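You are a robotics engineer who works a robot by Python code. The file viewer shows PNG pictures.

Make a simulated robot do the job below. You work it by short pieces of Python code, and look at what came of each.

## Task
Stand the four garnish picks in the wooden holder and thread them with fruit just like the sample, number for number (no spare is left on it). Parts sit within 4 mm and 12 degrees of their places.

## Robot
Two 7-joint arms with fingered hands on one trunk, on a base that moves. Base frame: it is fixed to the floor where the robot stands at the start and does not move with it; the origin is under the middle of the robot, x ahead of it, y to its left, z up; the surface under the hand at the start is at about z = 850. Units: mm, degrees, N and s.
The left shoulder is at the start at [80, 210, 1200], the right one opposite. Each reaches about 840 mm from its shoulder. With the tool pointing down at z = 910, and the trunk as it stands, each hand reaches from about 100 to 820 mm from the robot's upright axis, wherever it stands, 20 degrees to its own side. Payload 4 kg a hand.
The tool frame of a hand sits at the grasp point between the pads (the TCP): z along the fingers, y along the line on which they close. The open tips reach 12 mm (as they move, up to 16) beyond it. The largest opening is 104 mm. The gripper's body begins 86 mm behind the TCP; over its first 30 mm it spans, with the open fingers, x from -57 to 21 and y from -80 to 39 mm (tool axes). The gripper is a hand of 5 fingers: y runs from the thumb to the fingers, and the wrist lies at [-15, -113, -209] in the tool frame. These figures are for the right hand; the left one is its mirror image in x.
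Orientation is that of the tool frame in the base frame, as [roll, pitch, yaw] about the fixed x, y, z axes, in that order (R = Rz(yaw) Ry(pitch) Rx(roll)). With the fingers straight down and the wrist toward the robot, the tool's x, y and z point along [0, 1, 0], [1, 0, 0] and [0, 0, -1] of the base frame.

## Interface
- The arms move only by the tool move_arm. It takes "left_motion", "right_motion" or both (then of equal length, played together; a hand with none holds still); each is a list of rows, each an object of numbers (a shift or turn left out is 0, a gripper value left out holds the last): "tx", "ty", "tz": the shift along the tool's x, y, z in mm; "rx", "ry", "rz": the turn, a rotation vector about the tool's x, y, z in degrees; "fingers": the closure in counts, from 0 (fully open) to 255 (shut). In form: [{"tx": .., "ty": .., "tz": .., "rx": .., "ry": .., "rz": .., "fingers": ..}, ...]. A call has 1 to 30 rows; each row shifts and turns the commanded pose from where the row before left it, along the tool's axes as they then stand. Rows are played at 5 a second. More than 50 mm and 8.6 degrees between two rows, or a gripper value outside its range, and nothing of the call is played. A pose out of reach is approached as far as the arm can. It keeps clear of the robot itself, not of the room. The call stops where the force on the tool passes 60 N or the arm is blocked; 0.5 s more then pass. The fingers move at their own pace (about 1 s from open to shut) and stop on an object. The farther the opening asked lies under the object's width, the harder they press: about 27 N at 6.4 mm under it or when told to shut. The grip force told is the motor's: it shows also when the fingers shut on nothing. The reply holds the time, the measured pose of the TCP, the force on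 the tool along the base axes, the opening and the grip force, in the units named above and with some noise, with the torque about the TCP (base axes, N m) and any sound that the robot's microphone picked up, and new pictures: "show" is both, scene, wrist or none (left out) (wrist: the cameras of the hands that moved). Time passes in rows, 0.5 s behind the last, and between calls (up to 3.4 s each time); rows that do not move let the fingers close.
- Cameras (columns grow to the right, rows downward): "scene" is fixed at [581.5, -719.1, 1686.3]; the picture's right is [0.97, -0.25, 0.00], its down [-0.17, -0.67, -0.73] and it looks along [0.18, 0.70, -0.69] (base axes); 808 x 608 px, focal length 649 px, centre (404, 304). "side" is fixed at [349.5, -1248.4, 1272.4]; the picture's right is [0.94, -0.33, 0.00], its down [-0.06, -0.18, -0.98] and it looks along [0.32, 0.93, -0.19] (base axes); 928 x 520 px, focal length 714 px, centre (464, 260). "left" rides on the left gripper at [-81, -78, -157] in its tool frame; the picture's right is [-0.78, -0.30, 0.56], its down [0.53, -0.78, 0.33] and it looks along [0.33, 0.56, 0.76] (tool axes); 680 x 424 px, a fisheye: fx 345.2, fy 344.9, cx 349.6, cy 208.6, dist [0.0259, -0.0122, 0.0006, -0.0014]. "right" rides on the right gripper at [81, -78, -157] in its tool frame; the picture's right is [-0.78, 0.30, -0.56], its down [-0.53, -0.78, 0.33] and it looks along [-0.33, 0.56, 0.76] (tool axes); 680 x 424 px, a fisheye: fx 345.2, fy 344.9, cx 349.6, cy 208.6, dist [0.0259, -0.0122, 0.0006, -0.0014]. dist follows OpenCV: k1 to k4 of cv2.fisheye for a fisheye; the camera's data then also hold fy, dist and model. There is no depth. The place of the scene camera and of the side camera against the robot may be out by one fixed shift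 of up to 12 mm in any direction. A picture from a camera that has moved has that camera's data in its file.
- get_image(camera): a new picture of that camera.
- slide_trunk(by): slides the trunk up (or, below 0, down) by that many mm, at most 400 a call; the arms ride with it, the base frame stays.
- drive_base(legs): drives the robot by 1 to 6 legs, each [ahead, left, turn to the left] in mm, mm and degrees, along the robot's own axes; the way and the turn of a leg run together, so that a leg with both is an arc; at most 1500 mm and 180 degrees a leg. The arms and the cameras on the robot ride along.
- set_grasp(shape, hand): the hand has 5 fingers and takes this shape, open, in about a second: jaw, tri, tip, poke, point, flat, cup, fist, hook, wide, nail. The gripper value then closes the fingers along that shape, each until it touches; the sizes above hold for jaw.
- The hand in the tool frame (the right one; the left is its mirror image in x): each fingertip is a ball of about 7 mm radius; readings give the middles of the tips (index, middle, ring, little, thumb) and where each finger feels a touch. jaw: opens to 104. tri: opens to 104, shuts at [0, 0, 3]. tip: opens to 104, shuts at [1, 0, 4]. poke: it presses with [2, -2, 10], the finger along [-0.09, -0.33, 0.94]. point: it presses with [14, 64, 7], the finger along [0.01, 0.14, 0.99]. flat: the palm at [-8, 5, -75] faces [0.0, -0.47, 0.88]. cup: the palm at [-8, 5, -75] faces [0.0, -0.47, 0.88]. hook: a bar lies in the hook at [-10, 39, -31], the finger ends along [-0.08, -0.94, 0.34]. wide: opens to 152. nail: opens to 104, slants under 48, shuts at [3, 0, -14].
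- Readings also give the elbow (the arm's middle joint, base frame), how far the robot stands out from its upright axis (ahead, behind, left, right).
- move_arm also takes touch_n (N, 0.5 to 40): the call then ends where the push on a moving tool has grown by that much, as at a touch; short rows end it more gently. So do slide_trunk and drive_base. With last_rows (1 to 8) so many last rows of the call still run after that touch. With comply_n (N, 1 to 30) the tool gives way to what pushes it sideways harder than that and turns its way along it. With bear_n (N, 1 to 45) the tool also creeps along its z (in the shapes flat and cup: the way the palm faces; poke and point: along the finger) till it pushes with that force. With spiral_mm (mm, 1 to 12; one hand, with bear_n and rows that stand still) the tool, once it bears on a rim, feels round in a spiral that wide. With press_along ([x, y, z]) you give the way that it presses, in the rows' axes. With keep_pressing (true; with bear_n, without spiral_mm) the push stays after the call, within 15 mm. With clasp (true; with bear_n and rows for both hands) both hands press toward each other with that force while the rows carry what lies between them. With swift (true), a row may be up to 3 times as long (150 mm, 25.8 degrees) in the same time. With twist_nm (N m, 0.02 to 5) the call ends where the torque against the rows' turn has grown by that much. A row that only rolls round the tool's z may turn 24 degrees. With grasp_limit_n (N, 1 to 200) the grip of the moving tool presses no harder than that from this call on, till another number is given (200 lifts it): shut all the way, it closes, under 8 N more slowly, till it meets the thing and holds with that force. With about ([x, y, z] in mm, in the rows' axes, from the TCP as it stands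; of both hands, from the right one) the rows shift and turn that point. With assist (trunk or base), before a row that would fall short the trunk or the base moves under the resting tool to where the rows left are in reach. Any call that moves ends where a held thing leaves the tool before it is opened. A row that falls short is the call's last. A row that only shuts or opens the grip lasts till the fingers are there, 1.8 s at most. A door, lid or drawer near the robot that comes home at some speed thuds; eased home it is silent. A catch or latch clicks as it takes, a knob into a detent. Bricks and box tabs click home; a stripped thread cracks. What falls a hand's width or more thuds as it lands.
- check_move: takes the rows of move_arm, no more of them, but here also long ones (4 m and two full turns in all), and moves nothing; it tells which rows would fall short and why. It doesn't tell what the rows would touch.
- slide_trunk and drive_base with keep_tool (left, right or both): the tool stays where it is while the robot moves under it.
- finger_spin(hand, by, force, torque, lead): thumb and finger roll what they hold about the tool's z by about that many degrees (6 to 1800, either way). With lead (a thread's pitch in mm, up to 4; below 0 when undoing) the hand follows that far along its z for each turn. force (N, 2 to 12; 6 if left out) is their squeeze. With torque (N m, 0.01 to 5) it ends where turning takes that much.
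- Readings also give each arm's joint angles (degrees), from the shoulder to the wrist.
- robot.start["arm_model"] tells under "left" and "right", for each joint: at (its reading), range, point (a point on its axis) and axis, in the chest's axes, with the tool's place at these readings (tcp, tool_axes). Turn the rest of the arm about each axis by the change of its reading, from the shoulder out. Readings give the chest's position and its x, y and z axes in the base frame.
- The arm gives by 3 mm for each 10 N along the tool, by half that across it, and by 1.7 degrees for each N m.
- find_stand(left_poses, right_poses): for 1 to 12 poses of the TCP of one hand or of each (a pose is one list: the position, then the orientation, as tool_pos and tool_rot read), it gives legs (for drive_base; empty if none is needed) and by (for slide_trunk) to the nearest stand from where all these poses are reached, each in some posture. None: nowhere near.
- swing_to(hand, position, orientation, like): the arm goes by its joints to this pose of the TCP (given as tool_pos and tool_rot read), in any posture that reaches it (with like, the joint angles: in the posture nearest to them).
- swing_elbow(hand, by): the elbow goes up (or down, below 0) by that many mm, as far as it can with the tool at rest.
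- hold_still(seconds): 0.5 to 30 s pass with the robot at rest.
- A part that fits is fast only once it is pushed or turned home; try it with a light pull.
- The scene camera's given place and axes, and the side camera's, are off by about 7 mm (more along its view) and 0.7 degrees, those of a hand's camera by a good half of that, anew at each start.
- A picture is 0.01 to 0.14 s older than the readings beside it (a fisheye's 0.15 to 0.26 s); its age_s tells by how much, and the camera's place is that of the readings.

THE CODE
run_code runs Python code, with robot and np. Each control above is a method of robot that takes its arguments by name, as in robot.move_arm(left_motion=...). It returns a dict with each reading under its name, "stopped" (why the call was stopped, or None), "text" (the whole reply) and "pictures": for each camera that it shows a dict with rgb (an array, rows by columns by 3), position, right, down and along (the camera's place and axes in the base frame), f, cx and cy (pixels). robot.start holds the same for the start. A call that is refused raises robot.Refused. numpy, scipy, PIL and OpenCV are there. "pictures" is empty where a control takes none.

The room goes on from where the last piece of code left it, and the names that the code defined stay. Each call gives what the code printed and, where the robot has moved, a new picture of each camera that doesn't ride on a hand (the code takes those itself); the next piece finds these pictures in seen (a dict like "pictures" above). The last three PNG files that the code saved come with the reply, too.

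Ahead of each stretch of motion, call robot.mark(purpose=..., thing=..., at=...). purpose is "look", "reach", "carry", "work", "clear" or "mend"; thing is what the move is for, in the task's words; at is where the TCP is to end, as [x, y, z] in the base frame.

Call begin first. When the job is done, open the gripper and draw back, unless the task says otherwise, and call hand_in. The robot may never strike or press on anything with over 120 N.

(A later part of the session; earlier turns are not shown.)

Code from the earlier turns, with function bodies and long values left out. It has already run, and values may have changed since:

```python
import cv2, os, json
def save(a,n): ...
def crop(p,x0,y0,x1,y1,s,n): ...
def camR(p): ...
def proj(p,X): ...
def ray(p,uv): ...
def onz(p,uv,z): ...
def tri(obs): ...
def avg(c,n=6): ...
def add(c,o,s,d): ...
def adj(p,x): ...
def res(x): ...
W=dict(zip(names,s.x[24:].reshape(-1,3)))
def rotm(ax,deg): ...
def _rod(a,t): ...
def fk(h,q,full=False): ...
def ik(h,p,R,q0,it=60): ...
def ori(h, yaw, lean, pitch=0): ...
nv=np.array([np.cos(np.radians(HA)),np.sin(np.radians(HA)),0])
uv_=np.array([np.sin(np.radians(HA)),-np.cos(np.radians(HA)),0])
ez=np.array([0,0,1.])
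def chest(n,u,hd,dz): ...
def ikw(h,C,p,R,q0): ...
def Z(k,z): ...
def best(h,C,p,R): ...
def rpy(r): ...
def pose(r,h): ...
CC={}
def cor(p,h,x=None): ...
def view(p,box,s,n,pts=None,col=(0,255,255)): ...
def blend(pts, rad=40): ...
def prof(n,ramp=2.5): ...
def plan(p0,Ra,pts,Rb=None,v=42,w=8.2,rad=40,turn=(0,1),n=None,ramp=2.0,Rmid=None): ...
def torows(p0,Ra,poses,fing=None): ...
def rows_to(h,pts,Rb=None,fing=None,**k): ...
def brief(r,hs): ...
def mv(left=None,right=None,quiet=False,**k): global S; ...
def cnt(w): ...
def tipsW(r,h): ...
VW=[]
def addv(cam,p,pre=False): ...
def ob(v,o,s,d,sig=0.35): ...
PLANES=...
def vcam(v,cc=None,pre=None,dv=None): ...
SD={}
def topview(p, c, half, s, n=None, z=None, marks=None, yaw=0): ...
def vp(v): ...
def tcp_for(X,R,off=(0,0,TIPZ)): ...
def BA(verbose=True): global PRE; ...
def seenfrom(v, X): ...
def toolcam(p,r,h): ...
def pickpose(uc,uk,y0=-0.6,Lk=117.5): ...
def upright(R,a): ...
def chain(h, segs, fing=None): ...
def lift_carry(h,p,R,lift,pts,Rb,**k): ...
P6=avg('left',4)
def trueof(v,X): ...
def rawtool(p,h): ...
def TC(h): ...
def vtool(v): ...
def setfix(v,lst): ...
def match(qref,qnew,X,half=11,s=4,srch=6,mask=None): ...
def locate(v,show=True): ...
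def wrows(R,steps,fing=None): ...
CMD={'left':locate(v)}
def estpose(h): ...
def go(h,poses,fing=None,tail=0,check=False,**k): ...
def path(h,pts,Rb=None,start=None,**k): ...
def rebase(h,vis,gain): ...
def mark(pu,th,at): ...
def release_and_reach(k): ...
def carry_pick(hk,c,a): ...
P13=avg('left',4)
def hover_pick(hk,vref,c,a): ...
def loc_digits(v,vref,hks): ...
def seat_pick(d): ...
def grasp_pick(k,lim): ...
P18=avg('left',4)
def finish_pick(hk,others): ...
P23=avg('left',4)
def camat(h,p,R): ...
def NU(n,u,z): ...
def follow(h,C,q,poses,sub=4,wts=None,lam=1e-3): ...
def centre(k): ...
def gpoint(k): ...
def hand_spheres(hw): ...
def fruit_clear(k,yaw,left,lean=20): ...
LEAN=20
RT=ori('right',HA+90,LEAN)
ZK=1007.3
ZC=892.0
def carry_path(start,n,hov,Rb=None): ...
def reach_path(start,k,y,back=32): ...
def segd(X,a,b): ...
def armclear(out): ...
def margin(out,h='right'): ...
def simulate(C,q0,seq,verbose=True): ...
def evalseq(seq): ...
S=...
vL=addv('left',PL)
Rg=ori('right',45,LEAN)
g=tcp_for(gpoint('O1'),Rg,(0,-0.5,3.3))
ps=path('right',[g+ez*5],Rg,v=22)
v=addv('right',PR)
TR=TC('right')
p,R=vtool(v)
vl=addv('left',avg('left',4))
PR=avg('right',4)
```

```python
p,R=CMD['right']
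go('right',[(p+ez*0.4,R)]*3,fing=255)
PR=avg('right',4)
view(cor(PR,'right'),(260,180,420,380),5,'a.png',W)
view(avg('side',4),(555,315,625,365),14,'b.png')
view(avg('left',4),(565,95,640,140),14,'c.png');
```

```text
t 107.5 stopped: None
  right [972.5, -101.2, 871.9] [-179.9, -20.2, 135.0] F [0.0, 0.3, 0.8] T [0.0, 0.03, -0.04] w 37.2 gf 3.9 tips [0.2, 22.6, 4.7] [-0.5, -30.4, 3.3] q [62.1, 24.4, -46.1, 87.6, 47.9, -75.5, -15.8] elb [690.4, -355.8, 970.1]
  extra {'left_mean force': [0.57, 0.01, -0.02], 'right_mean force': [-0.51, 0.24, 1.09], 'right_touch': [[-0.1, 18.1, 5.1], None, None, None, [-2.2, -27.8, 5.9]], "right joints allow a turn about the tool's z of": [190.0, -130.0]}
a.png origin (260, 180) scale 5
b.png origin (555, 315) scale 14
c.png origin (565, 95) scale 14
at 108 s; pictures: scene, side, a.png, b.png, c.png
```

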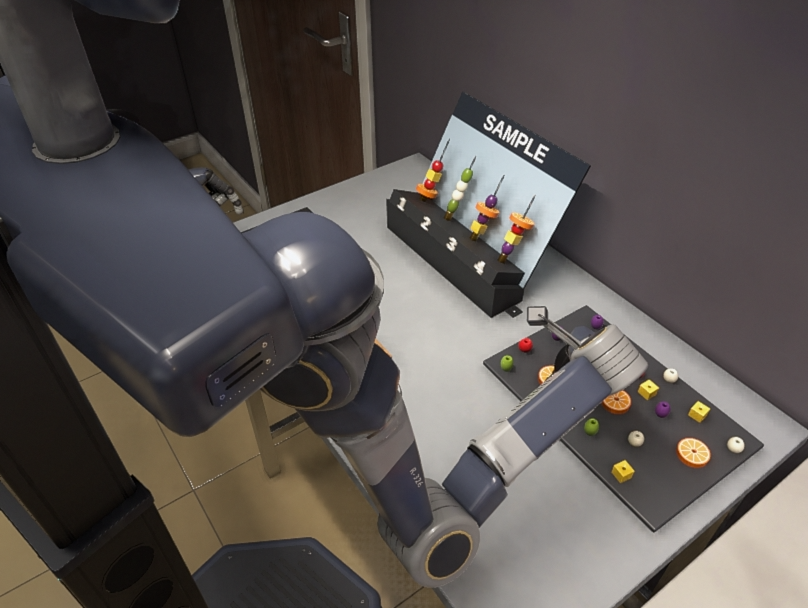

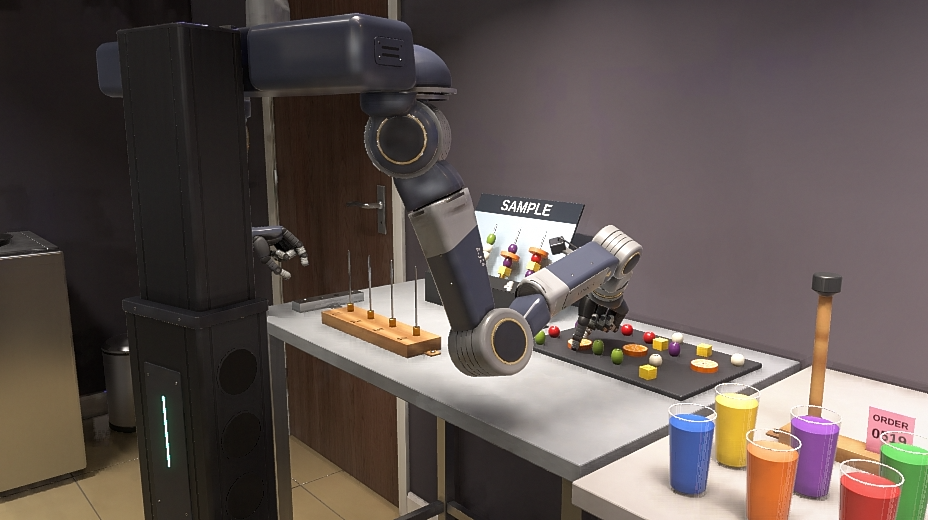

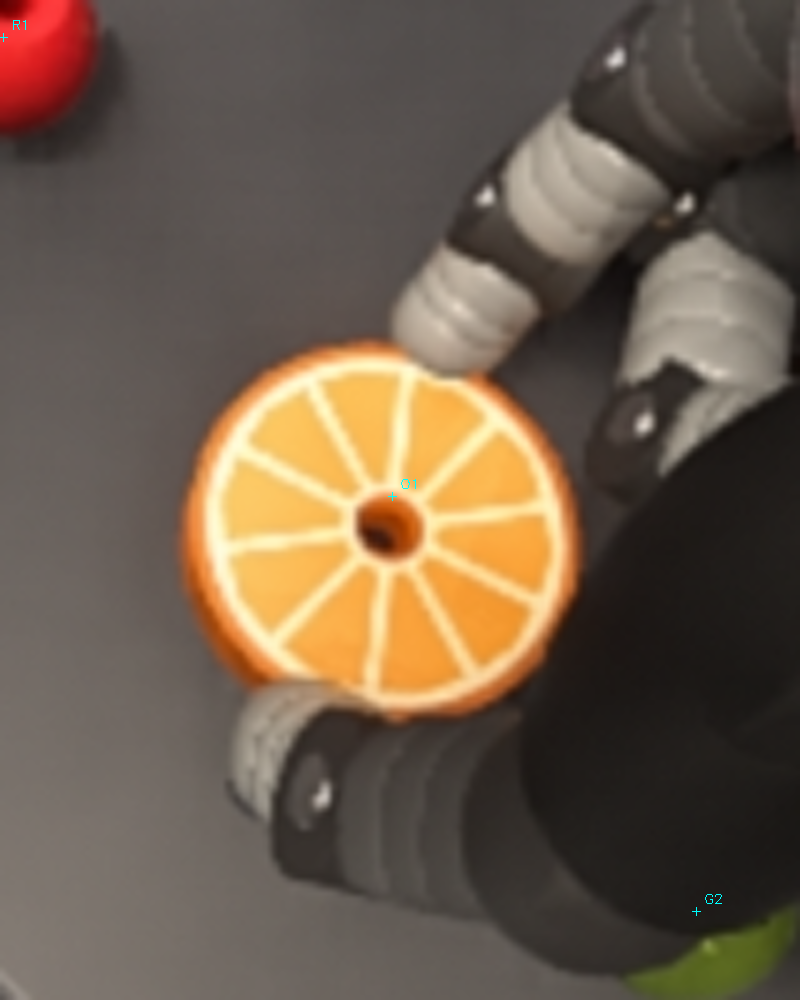

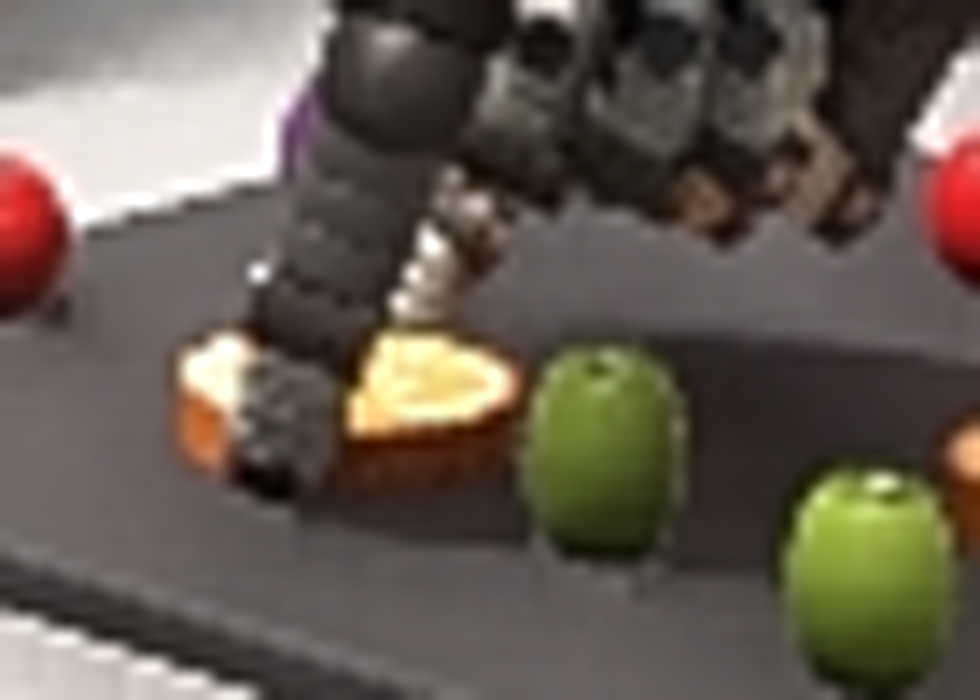

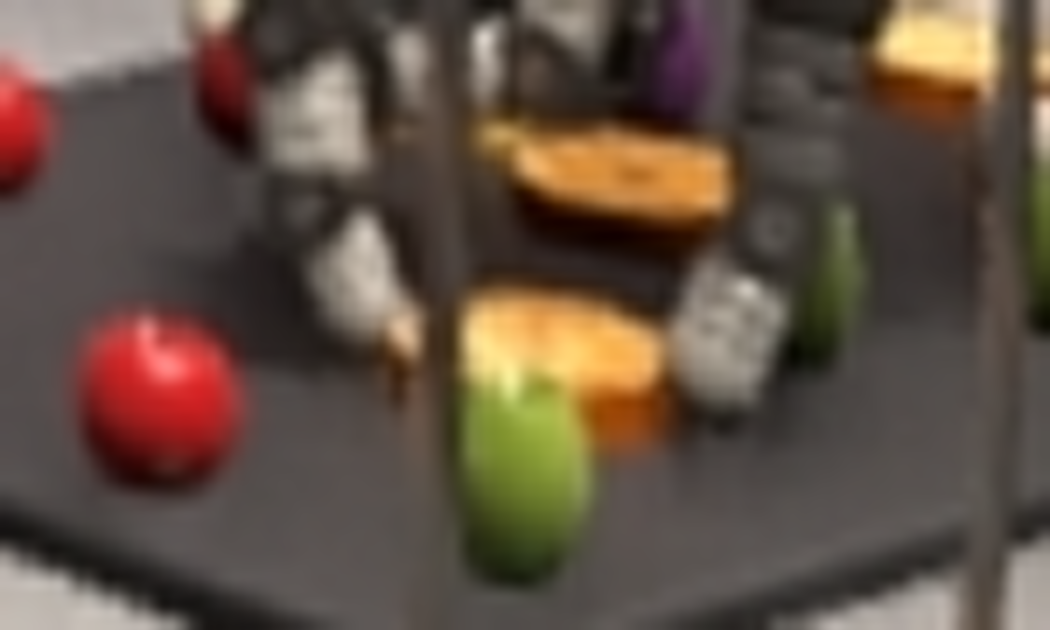

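```python
p,R=CMD['right']
hov=Z('H1',ZK+22)
mark('carry','orange slice',Z('H1',ZC+12))
go('right',[(p+ez*z,R) for z in (0,3,10,20)],fing=255)
PR=avg('right',4)
view(cor(PR,'right'),(260,180,420,380),5,'a.png')
view(avg('side',4),(555,305,625,355),14,'b.png')
view(avg('left',4),(565,85,640,130),14,'c.png');
```

```text
t 108.8 stopped: None
  right [971.9, -100.6, 890.5] [180.0, -19.9, 135.1] F [-0.3, 0.0, -0.2] T [0.03, -0.01, -0.02] w 36.5 gf 3.7 tips [0.2, 22.6, 4.7] [-0.5, -30.4, 3.3] q [61.5, 25.8, -45.4, 89.9, 48.1, -77.8, -13.4] elb [698.8, -362.2, 975.3]
  extra {'right_touch': [[1.2, 16.5, 4.1], None, None, None, [-1.4, -24.8, 3.6]], "right joints allow a turn about the tool's z of": [100.0, -150.0]}
a.png origin (260, 180) scale 5
b.png origin (555, 305) scale 14
c.png origin (565, 85) scale 14
at 109 s; pictures: scene, side, a.png, b.png, c.png
```

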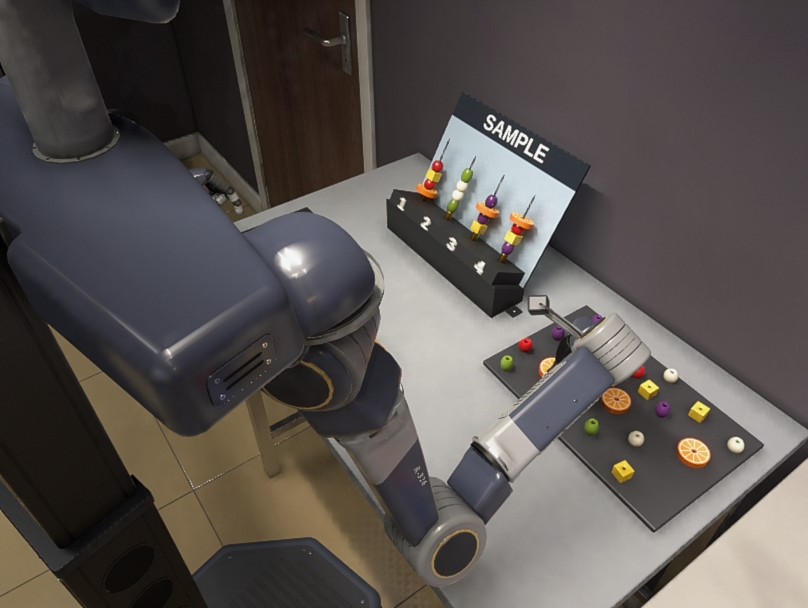

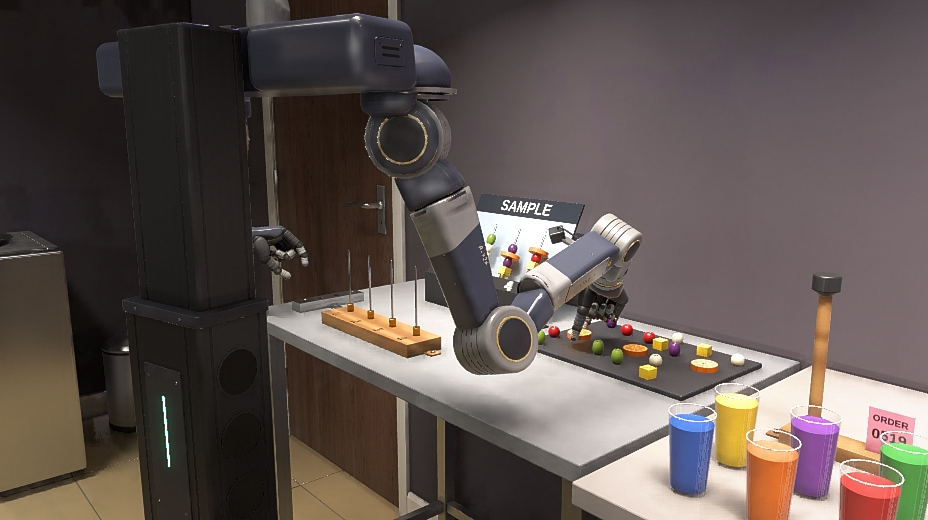

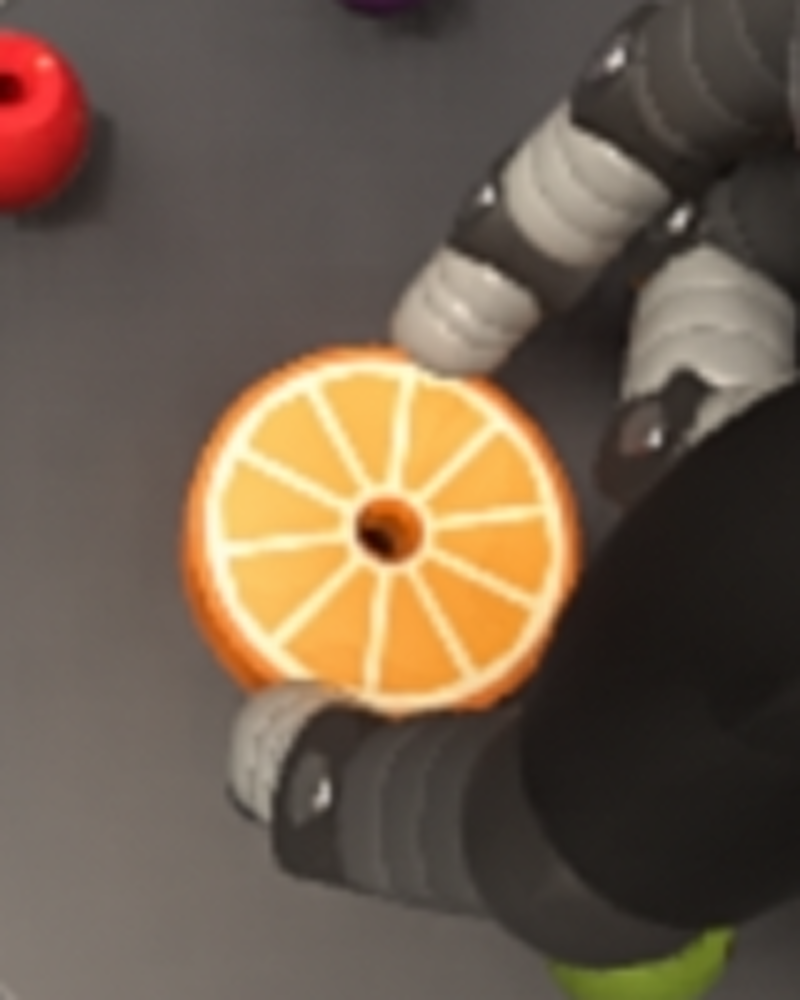

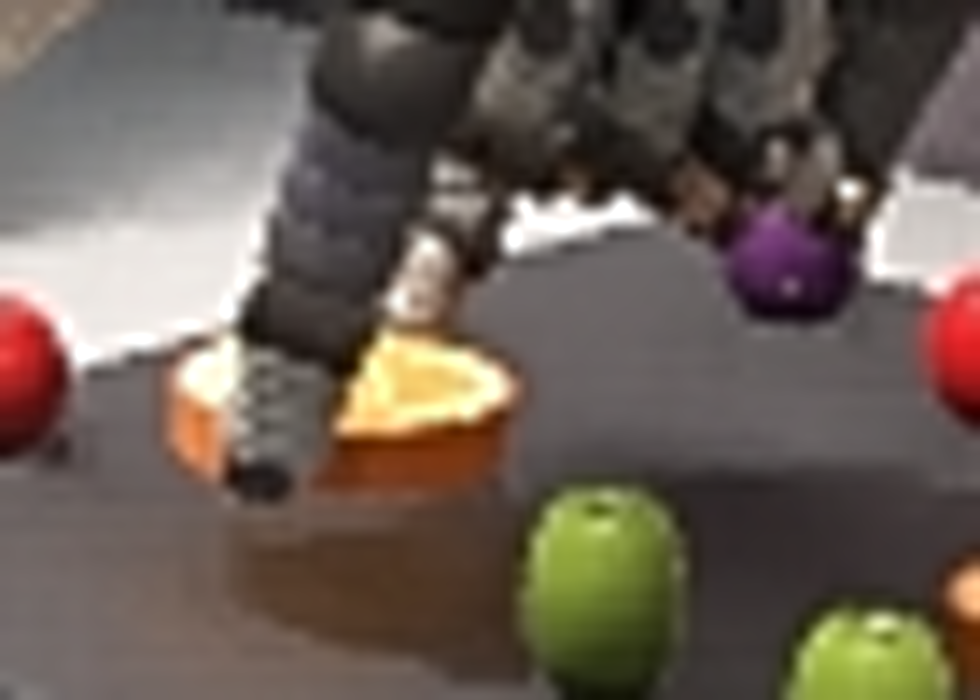

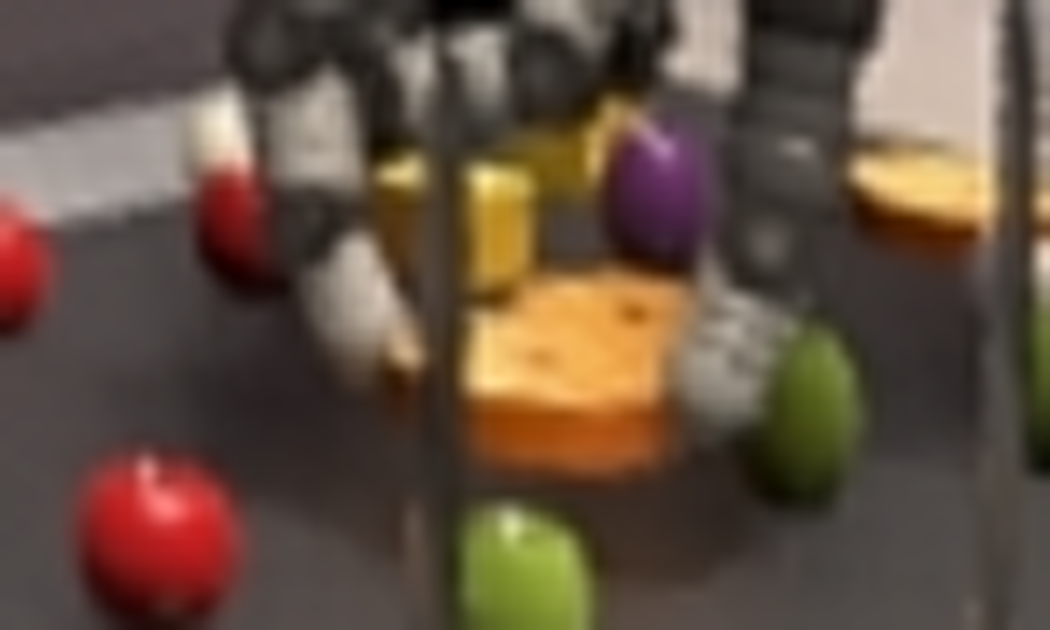

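```python
UPT=np.array([np.sin(np.radians(LEAN)),0,-np.cos(np.radians(LEAN))])
def inhand(u,h):
    d=ray(TR,u); o=TR['position']; return o+d*(h-o@UPT)/(d@UPT)
ct=inhand(np.array([260,180])+np.array([390,529])/5,-3.6); print(ct)
ZK=1006.8
end=Z('H1',ZK+9.5+9)+nv*32-RT@ct
p,R=CMD['right']
ps=plan(p,R,[p+ez*50,end+nv*45+uv_*60+ez*14,end],RT,rad=60,turn=(0.05,0.9),ramp=3,v=42)
C=(np.array(S['chest position']),np.array(S['chest axes']).T)
o=follow('right',C,S['right_joint angles'],ps+[(Z('H1',905),RT)]); print(len(ps),armclear(o),margin(o),o[-2][0])
go('right',ps,tail=1,check=True)
PR=avg('right',4); PL=avg('left',4)
view(cor(PR,'right'),(0,0,680,424),2,'a.png',W)
view(cor(PL,'left'),(400,20,680,290),4,'b.png',W);
```

```text
[-1.32 -4.02  3.35]
16 90.02187434224892 28.741696344160104 [-13.01  65.93 -49.61  59.29  74.4  -76.38 -10.72]
t 112.4 stopped: None
  right [628.8, 252.9, 1026.8] [179.9, -19.8, -158.6] F [-0.4, -0.1, -0.6] T [-0.01, -0.01, -0.01] w 38.2 gf 3.5 tips [0.2, 22.6, 4.7] [0.8, -31.1, 3.0] q [-12.6, 65.5, -50.0, 60.5, 74.0, -76.0, -10.1] elb [782.5, -105.6, 1115.3]
  extra {'right_touch': [[2.3, 17.5, 3.3], None, None, None, [-0.8, -25.6, 4.0]], "right joints allow a turn about the tool's z of": [130.0, -50.0]}
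a.png origin (0, 0) scale 2
b.png origin (400, 20) scale 4
at 112 s; pictures: scene, side, a.png, b.png
```

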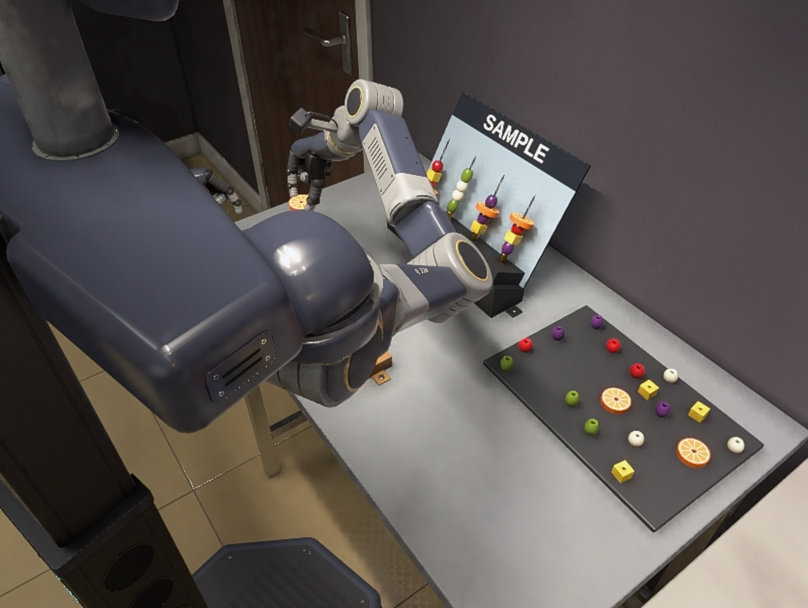

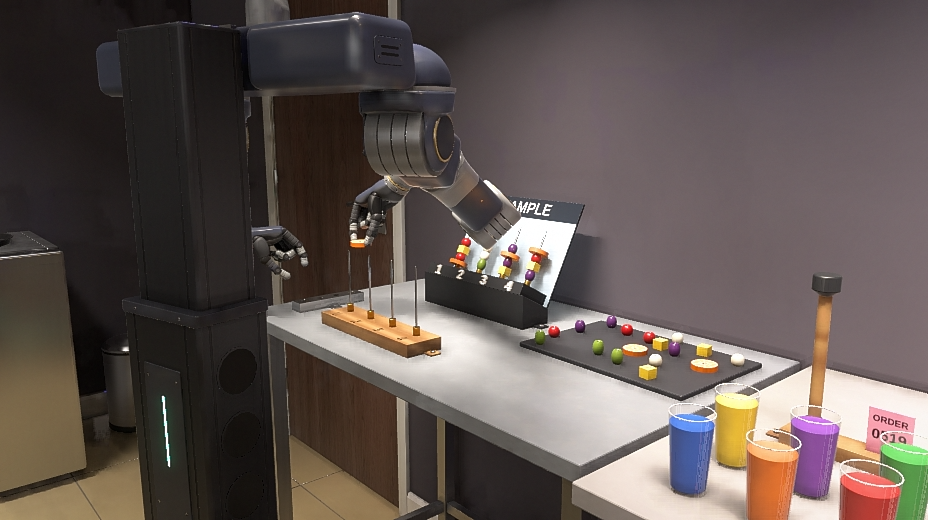

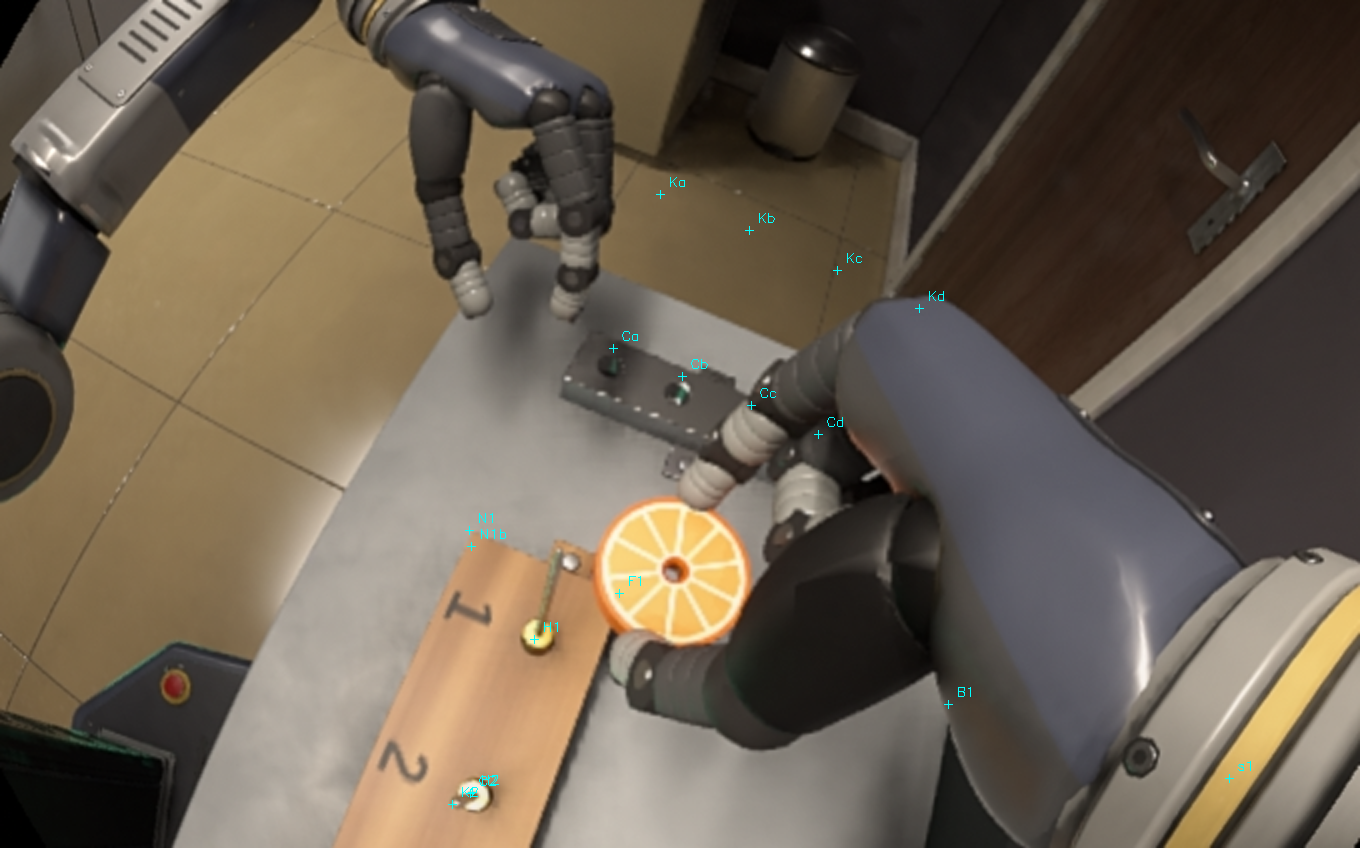

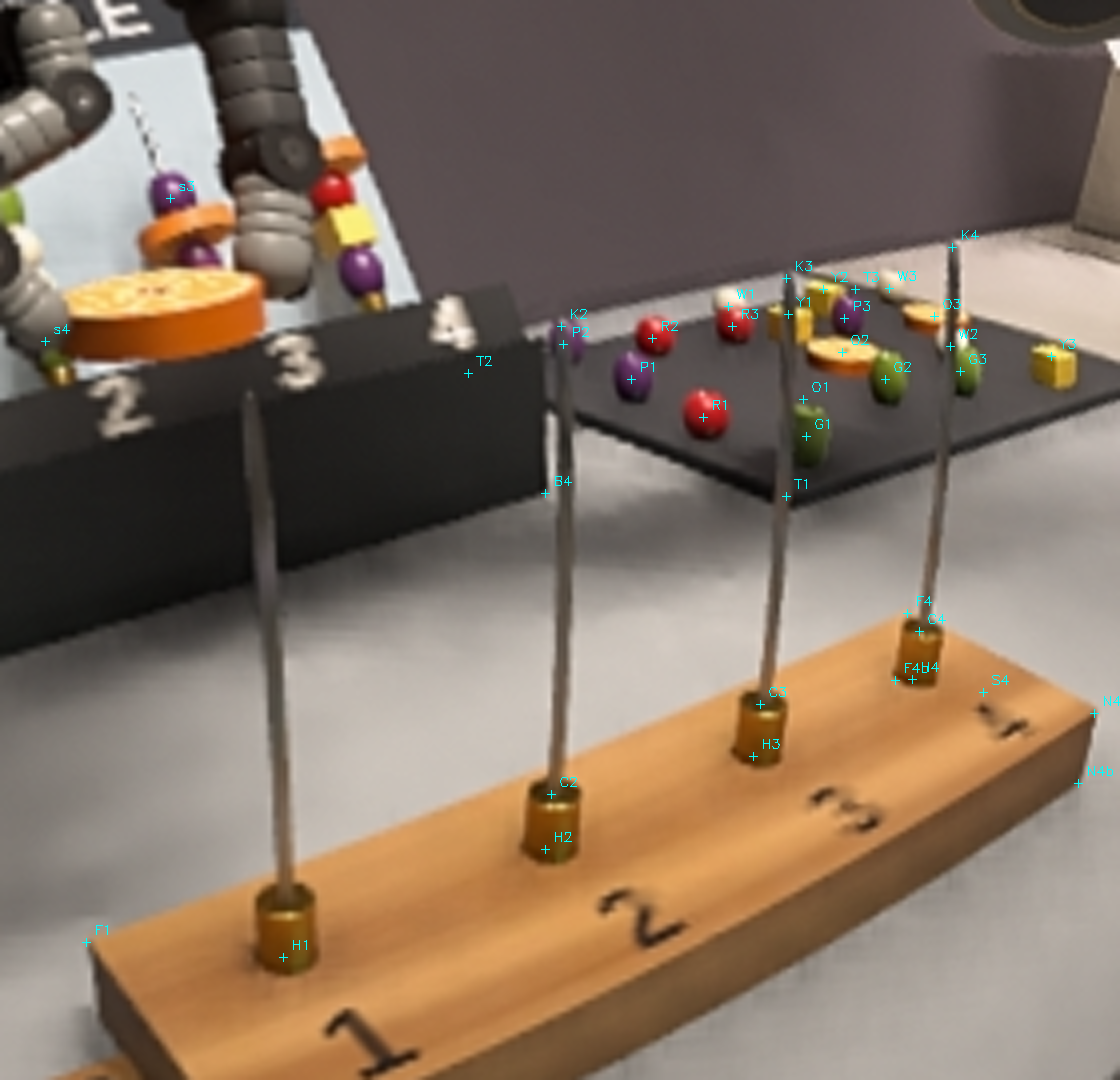

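```python
def findview(P_): return [v for v in VW if v['img'] is P_['rgb']][0]
DREF={}
for n,P_ in [(1,P23),(2,P18),(3,P13),(4,P6)]:
    vr=findview(P_); X=W['H%d'%n]-nv*35; k='D%d'%n; W[k]=X; vr['obs'][k]=(proj(vcam(vr),X),0.2); DREF[k]=vr; PLANES[0].append(k)
def digits(v,thr=0.8,ks=('D1','D2','D3','D4')):
    out={}
    for k in ks:
        u0=proj(vcam(v),W[k])
        if not(15<u0[0]<665 and 15<u0[1]<409): continue
        vr=DREF[k]; q=vp(vr); X=onz(q,vr['obs'][k][0],W[k][2])
        A=cv2.cvtColor(topview(q,X,13,4),cv2.COLOR_RGB2GRAY).astype(np.float32); A-=cv2.GaussianBlur(A,(0,0),14)
        qn=vp(v); B=cv2.cvtColor(topview(qn,W[k],21,4),cv2.COLOR_RGB2GRAY).astype(np.float32); B-=cv2.GaussianBlur(B,(0,0),14)
        m=cv2.matchTemplate(B,A,cv2.TM_CCOEFF_NORMED); _,mx,_,(i,j)=cv2.minMaxLoc(m)
        if mx<thr or not(0<i<m.shape[1]-1 and 0<j<m.shape[0]-1): out[k]=-round(mx,2); continue
        di=0.5*(m[j,i-1]-m[j,i+1])/(m[j,i-1]-2*m[j,i]+m[j,i+1]); dj=0.5*(m[j-1,i]-m[j+1,i])/(m[j-1,i]-2*m[j,i]+m[j+1,i])
        v['obs'][k]=(proj(qn,W[k]+np.array([-((j+dj)/4-8),-((i+di)/4-8),0])),0.35); out[k]=round(mx,2)
    return out
for P_ in (P23,P18,P13): 
    vr=findview(P_); print(digits(vr,ks=[k for k in DREF if DREF[k] is not vr]))
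print(digits(vL,0.7))
vr_=addv('right',PR); print(digits(vr_,0.7))
vl_=addv('left',PL); print(digits(vl_,0.7))
view(PR,(200,235,390,424),6,'a.png')
view(PL,(400,70,500,150),12,'b.png');
```

```text
{'D2': 0.98, 'D3': 0.98}
{'D1': -0.74, 'D3': 0.98, 'D4': 0.96}
{'D1': -0.13, 'D2': -0.8, 'D4': 0.96}
{'D1': 0.95, 'D2': 0.91, 'D3': 0.79, 'D4': 0.73}
{'D1': 0.95, 'D2': 0.97}
{'D1': 0.95, 'D2': 0.89, 'D3': 0.81, 'D4': 0.74}
a.png origin (200, 235) scale 6
b.png origin (400, 70) scale 12
at 112 s; pictures: a.png, b.png
```

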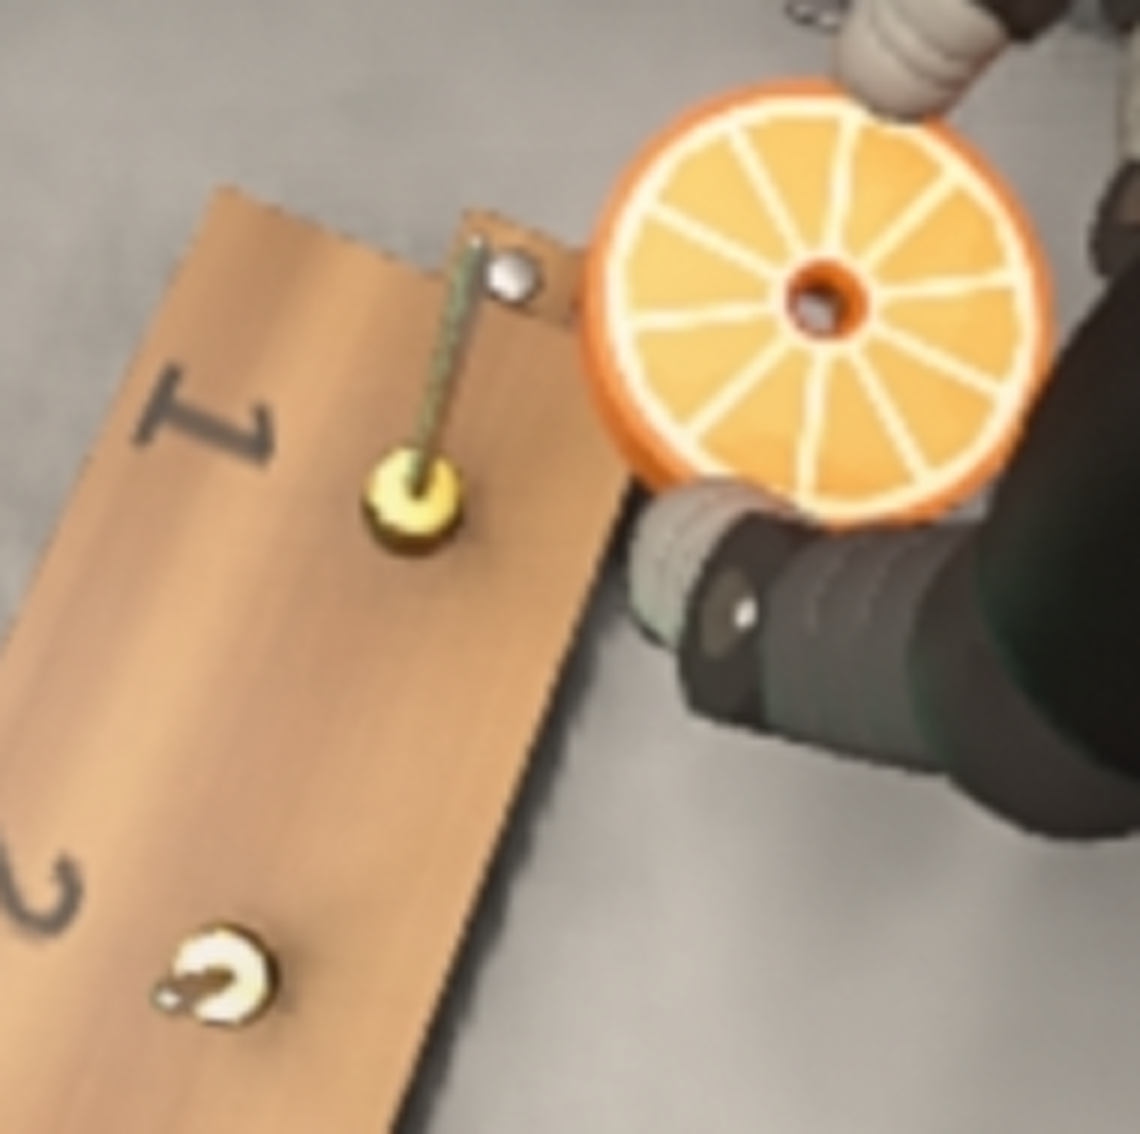

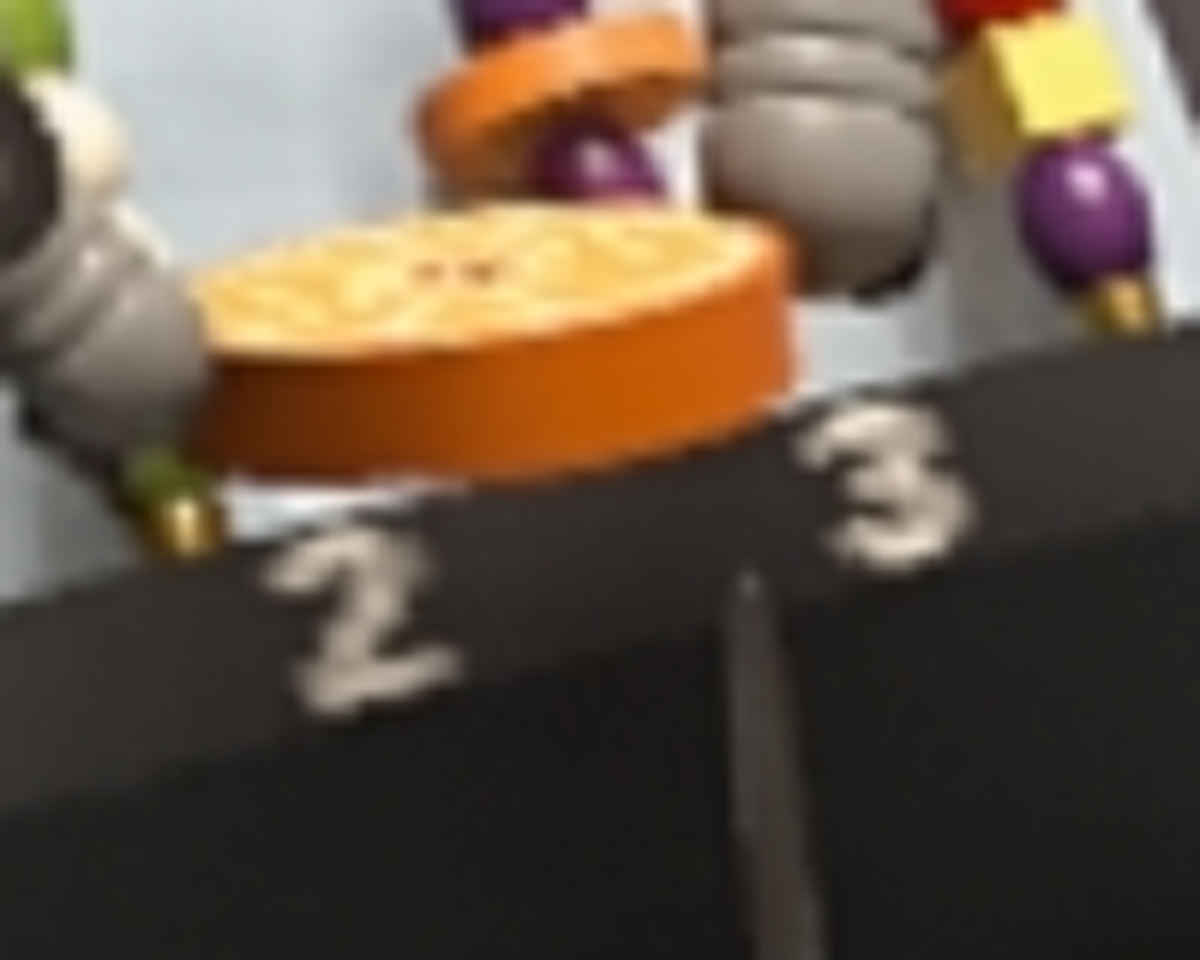

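```python
ob(vr_,(200,235),6,dict(K1=(476,243),C1=(415,490),C2=(224,974),K2=(166,998),N1=(220,184),held0=(827,299)),0.4)
ob(vl_,(400,70),12,dict(K1=(748,575),held0=(463,274)),0.4)
ob(vl_,(400,20),4,dict(C1=(286,900),C2=(556,793),C3=(764,703),C4=(924,628),F1=(89,945),N4=(1097,710),R1=(706,413),P1=(634,376),R2=(655,334),G2=(888,376),s3=(172,194),K4=(953,245)),0.5)
BA(False); TR=TC('right'); print(CC['right'],vr_['dv'],vl_['dv'])
for k in ['K1','C1','H1','K2','C2','K3','K4','held0']: print(k,W[k],SD[k])
p,R=vtool(vr_); ct=R.T@(W['held0']-p); print('top in tool',ct,ct@UPT)
rebase('right',(p,R),0.4)
def ring(c,a,r,n=36):
    e1=np.cross(a,[1,0,0]);e1/=np.linalg.norm(e1);e2=np.cross(a,e1);t=np.linspace(0,2*np.pi,n,endpoint=False)
    return c+r*(np.outer(np.cos(t),e1)+np.outer(np.sin(t),e2))
def overlay(q,box,s,n,curves):
    a=view(q,box,s,None)
    for X in curves:
        for u in np.atleast_2d((proj(q,X)-[max(box[0],0),max(box[1],0)])*s): cv2.circle(a,(int(u[0]),int(u[1])),2,(0,255,255),-1)
    if n: save(a,n)
    return a
c0=W['held0']
overlay(vp(vl_),(400,70,500,150),10,'a.png',[ring(c0,ez,22.5),ring(c0-ez*9,ez,22.5),W['K1']])
overlay(vp(vr_),(270,235,390,335),8,'b.png',[ring(c0,ez,22.5),ring(c0-ez*9,ez,22.5),ring(c0-ez*9,ez,3.5,12),W['K1']]);
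```

```text
[ 2.16 -2.39  3.07  0.09  0.33  0.31] [-0.61 -0.48 -0.5   0.01  0.11 -0.04] [ 0.24  0.51 -0.31  0.08  0.08  0.04]
K1 [ 601.5   234.45 1007.24] [0.59 0.52 0.87]
C1 [601.24 234.58 891.8 ] [0.6  0.5  0.89]
H1 [601.43 234.59 875.79] [0.51 0.46 0.87]
K2 [ 630.38  161.55 1006.96] [0.54 0.46 0.86]
C2 [630.11 161.94 891.8 ] [0.52 0.44 0.9 ]
K3 [ 658.49   89.63 1007.08] [0.75 0.53 0.92]
K4 [ 688.08   16.43 1006.62] [0.78 0.56 0.9 ]
held0 [ 630.9   248.25 1022.67] [0.61 0.56 0.92]
top in tool [-1.38 -3.32  4.44] -4.644698387632731
vis-cmd [ 0.37  1.53 -1.58] [ 0.13 -0.21 -0.13]
at 112 s; pictures: a.png, b.png
```

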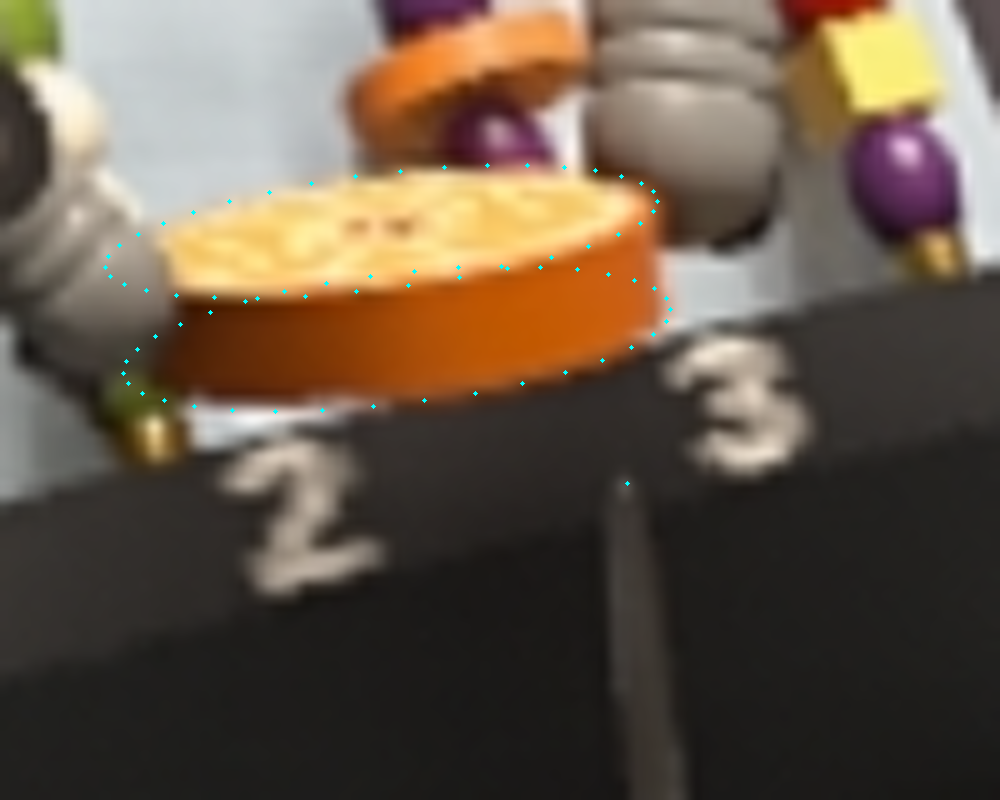

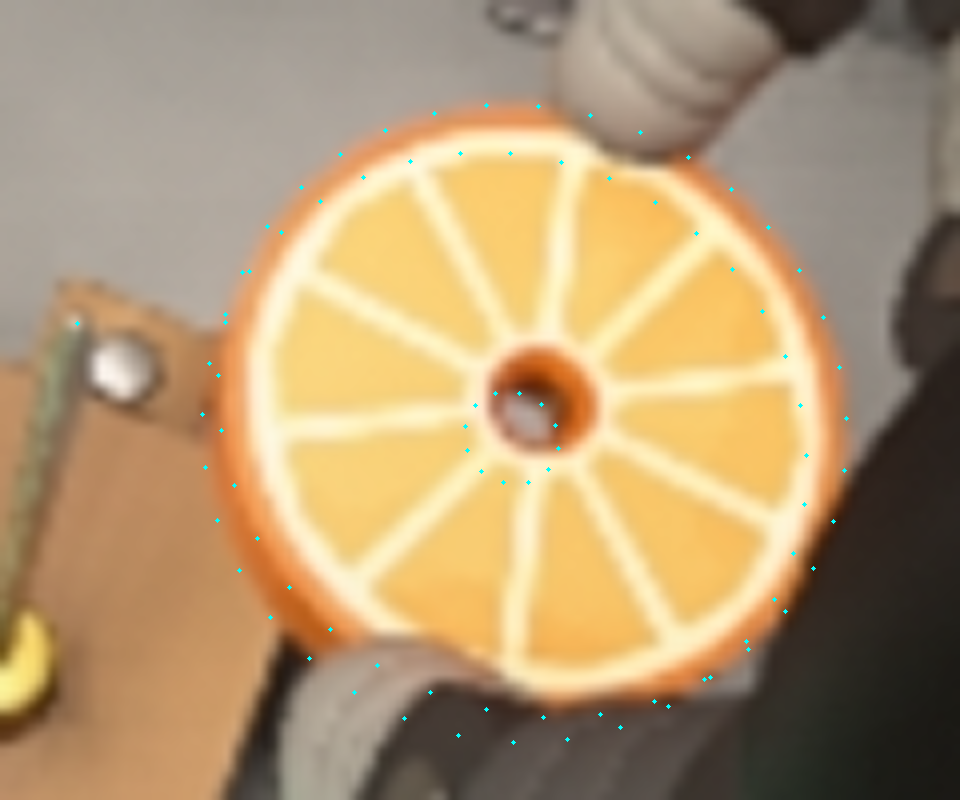

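```python
ZK=1007.0; ZC=891.8
p,R=CMD['right']; end=W['K1']+ez*(9+3.5)-RT@ct
go('right',path('right',[end],RT,v=12),tail=1)
PR=avg('right',4); PL=avg('left',4)
vr_=addv('right',PR); print(digits(vr_,0.7)); vl_=addv('left',PL); print(digits(vl_,0.7))
p,R=locate(vr_); locate(vl_)
print('hole-tip',p+R@ct-W['K1'])
view(vp(vr_),(240,225,400,424),5,'a.png',dict(top=p+R@ct,K1=W['K1'],K2=W['K2'],C2=W['C2']))
view(vp(vl_),(420,70,520,150),10,'b.png',dict(top=p+R@ct,K1=W['K1']));
```

```text
t 113.7 stopped: None
  right [600.8, 239.9, 1023.9] [179.8, -19.8, -158.7] F [0.7, 0.8, -0.1] T [0.02, -0.05, 0.03] w 38.2 gf 3.8 tips [0.2, 22.6, 4.7] [0.8, -31.1, 3.0] q [-12.6, 62.8, -51.2, 67.1, 71.3, -75.5, -4.7] elb [776.7, -113.4, 1100.8]
  extra {'right_touch': [[1.4, 17.3, 3.9], None, None, None, [-0.1, -24.1, 3.5]], "right joints allow a turn about the tool's z of": [130.0, -60.0]}
{'D1': 0.95, 'D2': 0.97}
{'D1': 0.95, 'D2': 0.89, 'D3': 0.8, 'D4': 0.74}
dv [ 0.89 -0.11 -0.18 -0.01 -0.08 -0.03] {'D1': 0.2, 'D2': 0.1}
dv [-0.01  0.41 -0.58  0.06  0.05  0.05] {'D1': 0.0, 'D2': 0.1, 'D3': 0.1, 'D4': 0.1}
hole-tip [ 1.21  1.63 11.85]
a.png origin (240, 225) scale 5
b.png origin (420, 70) scale 10
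at 114 s; pictures: scene, side, a.png, b.png
```

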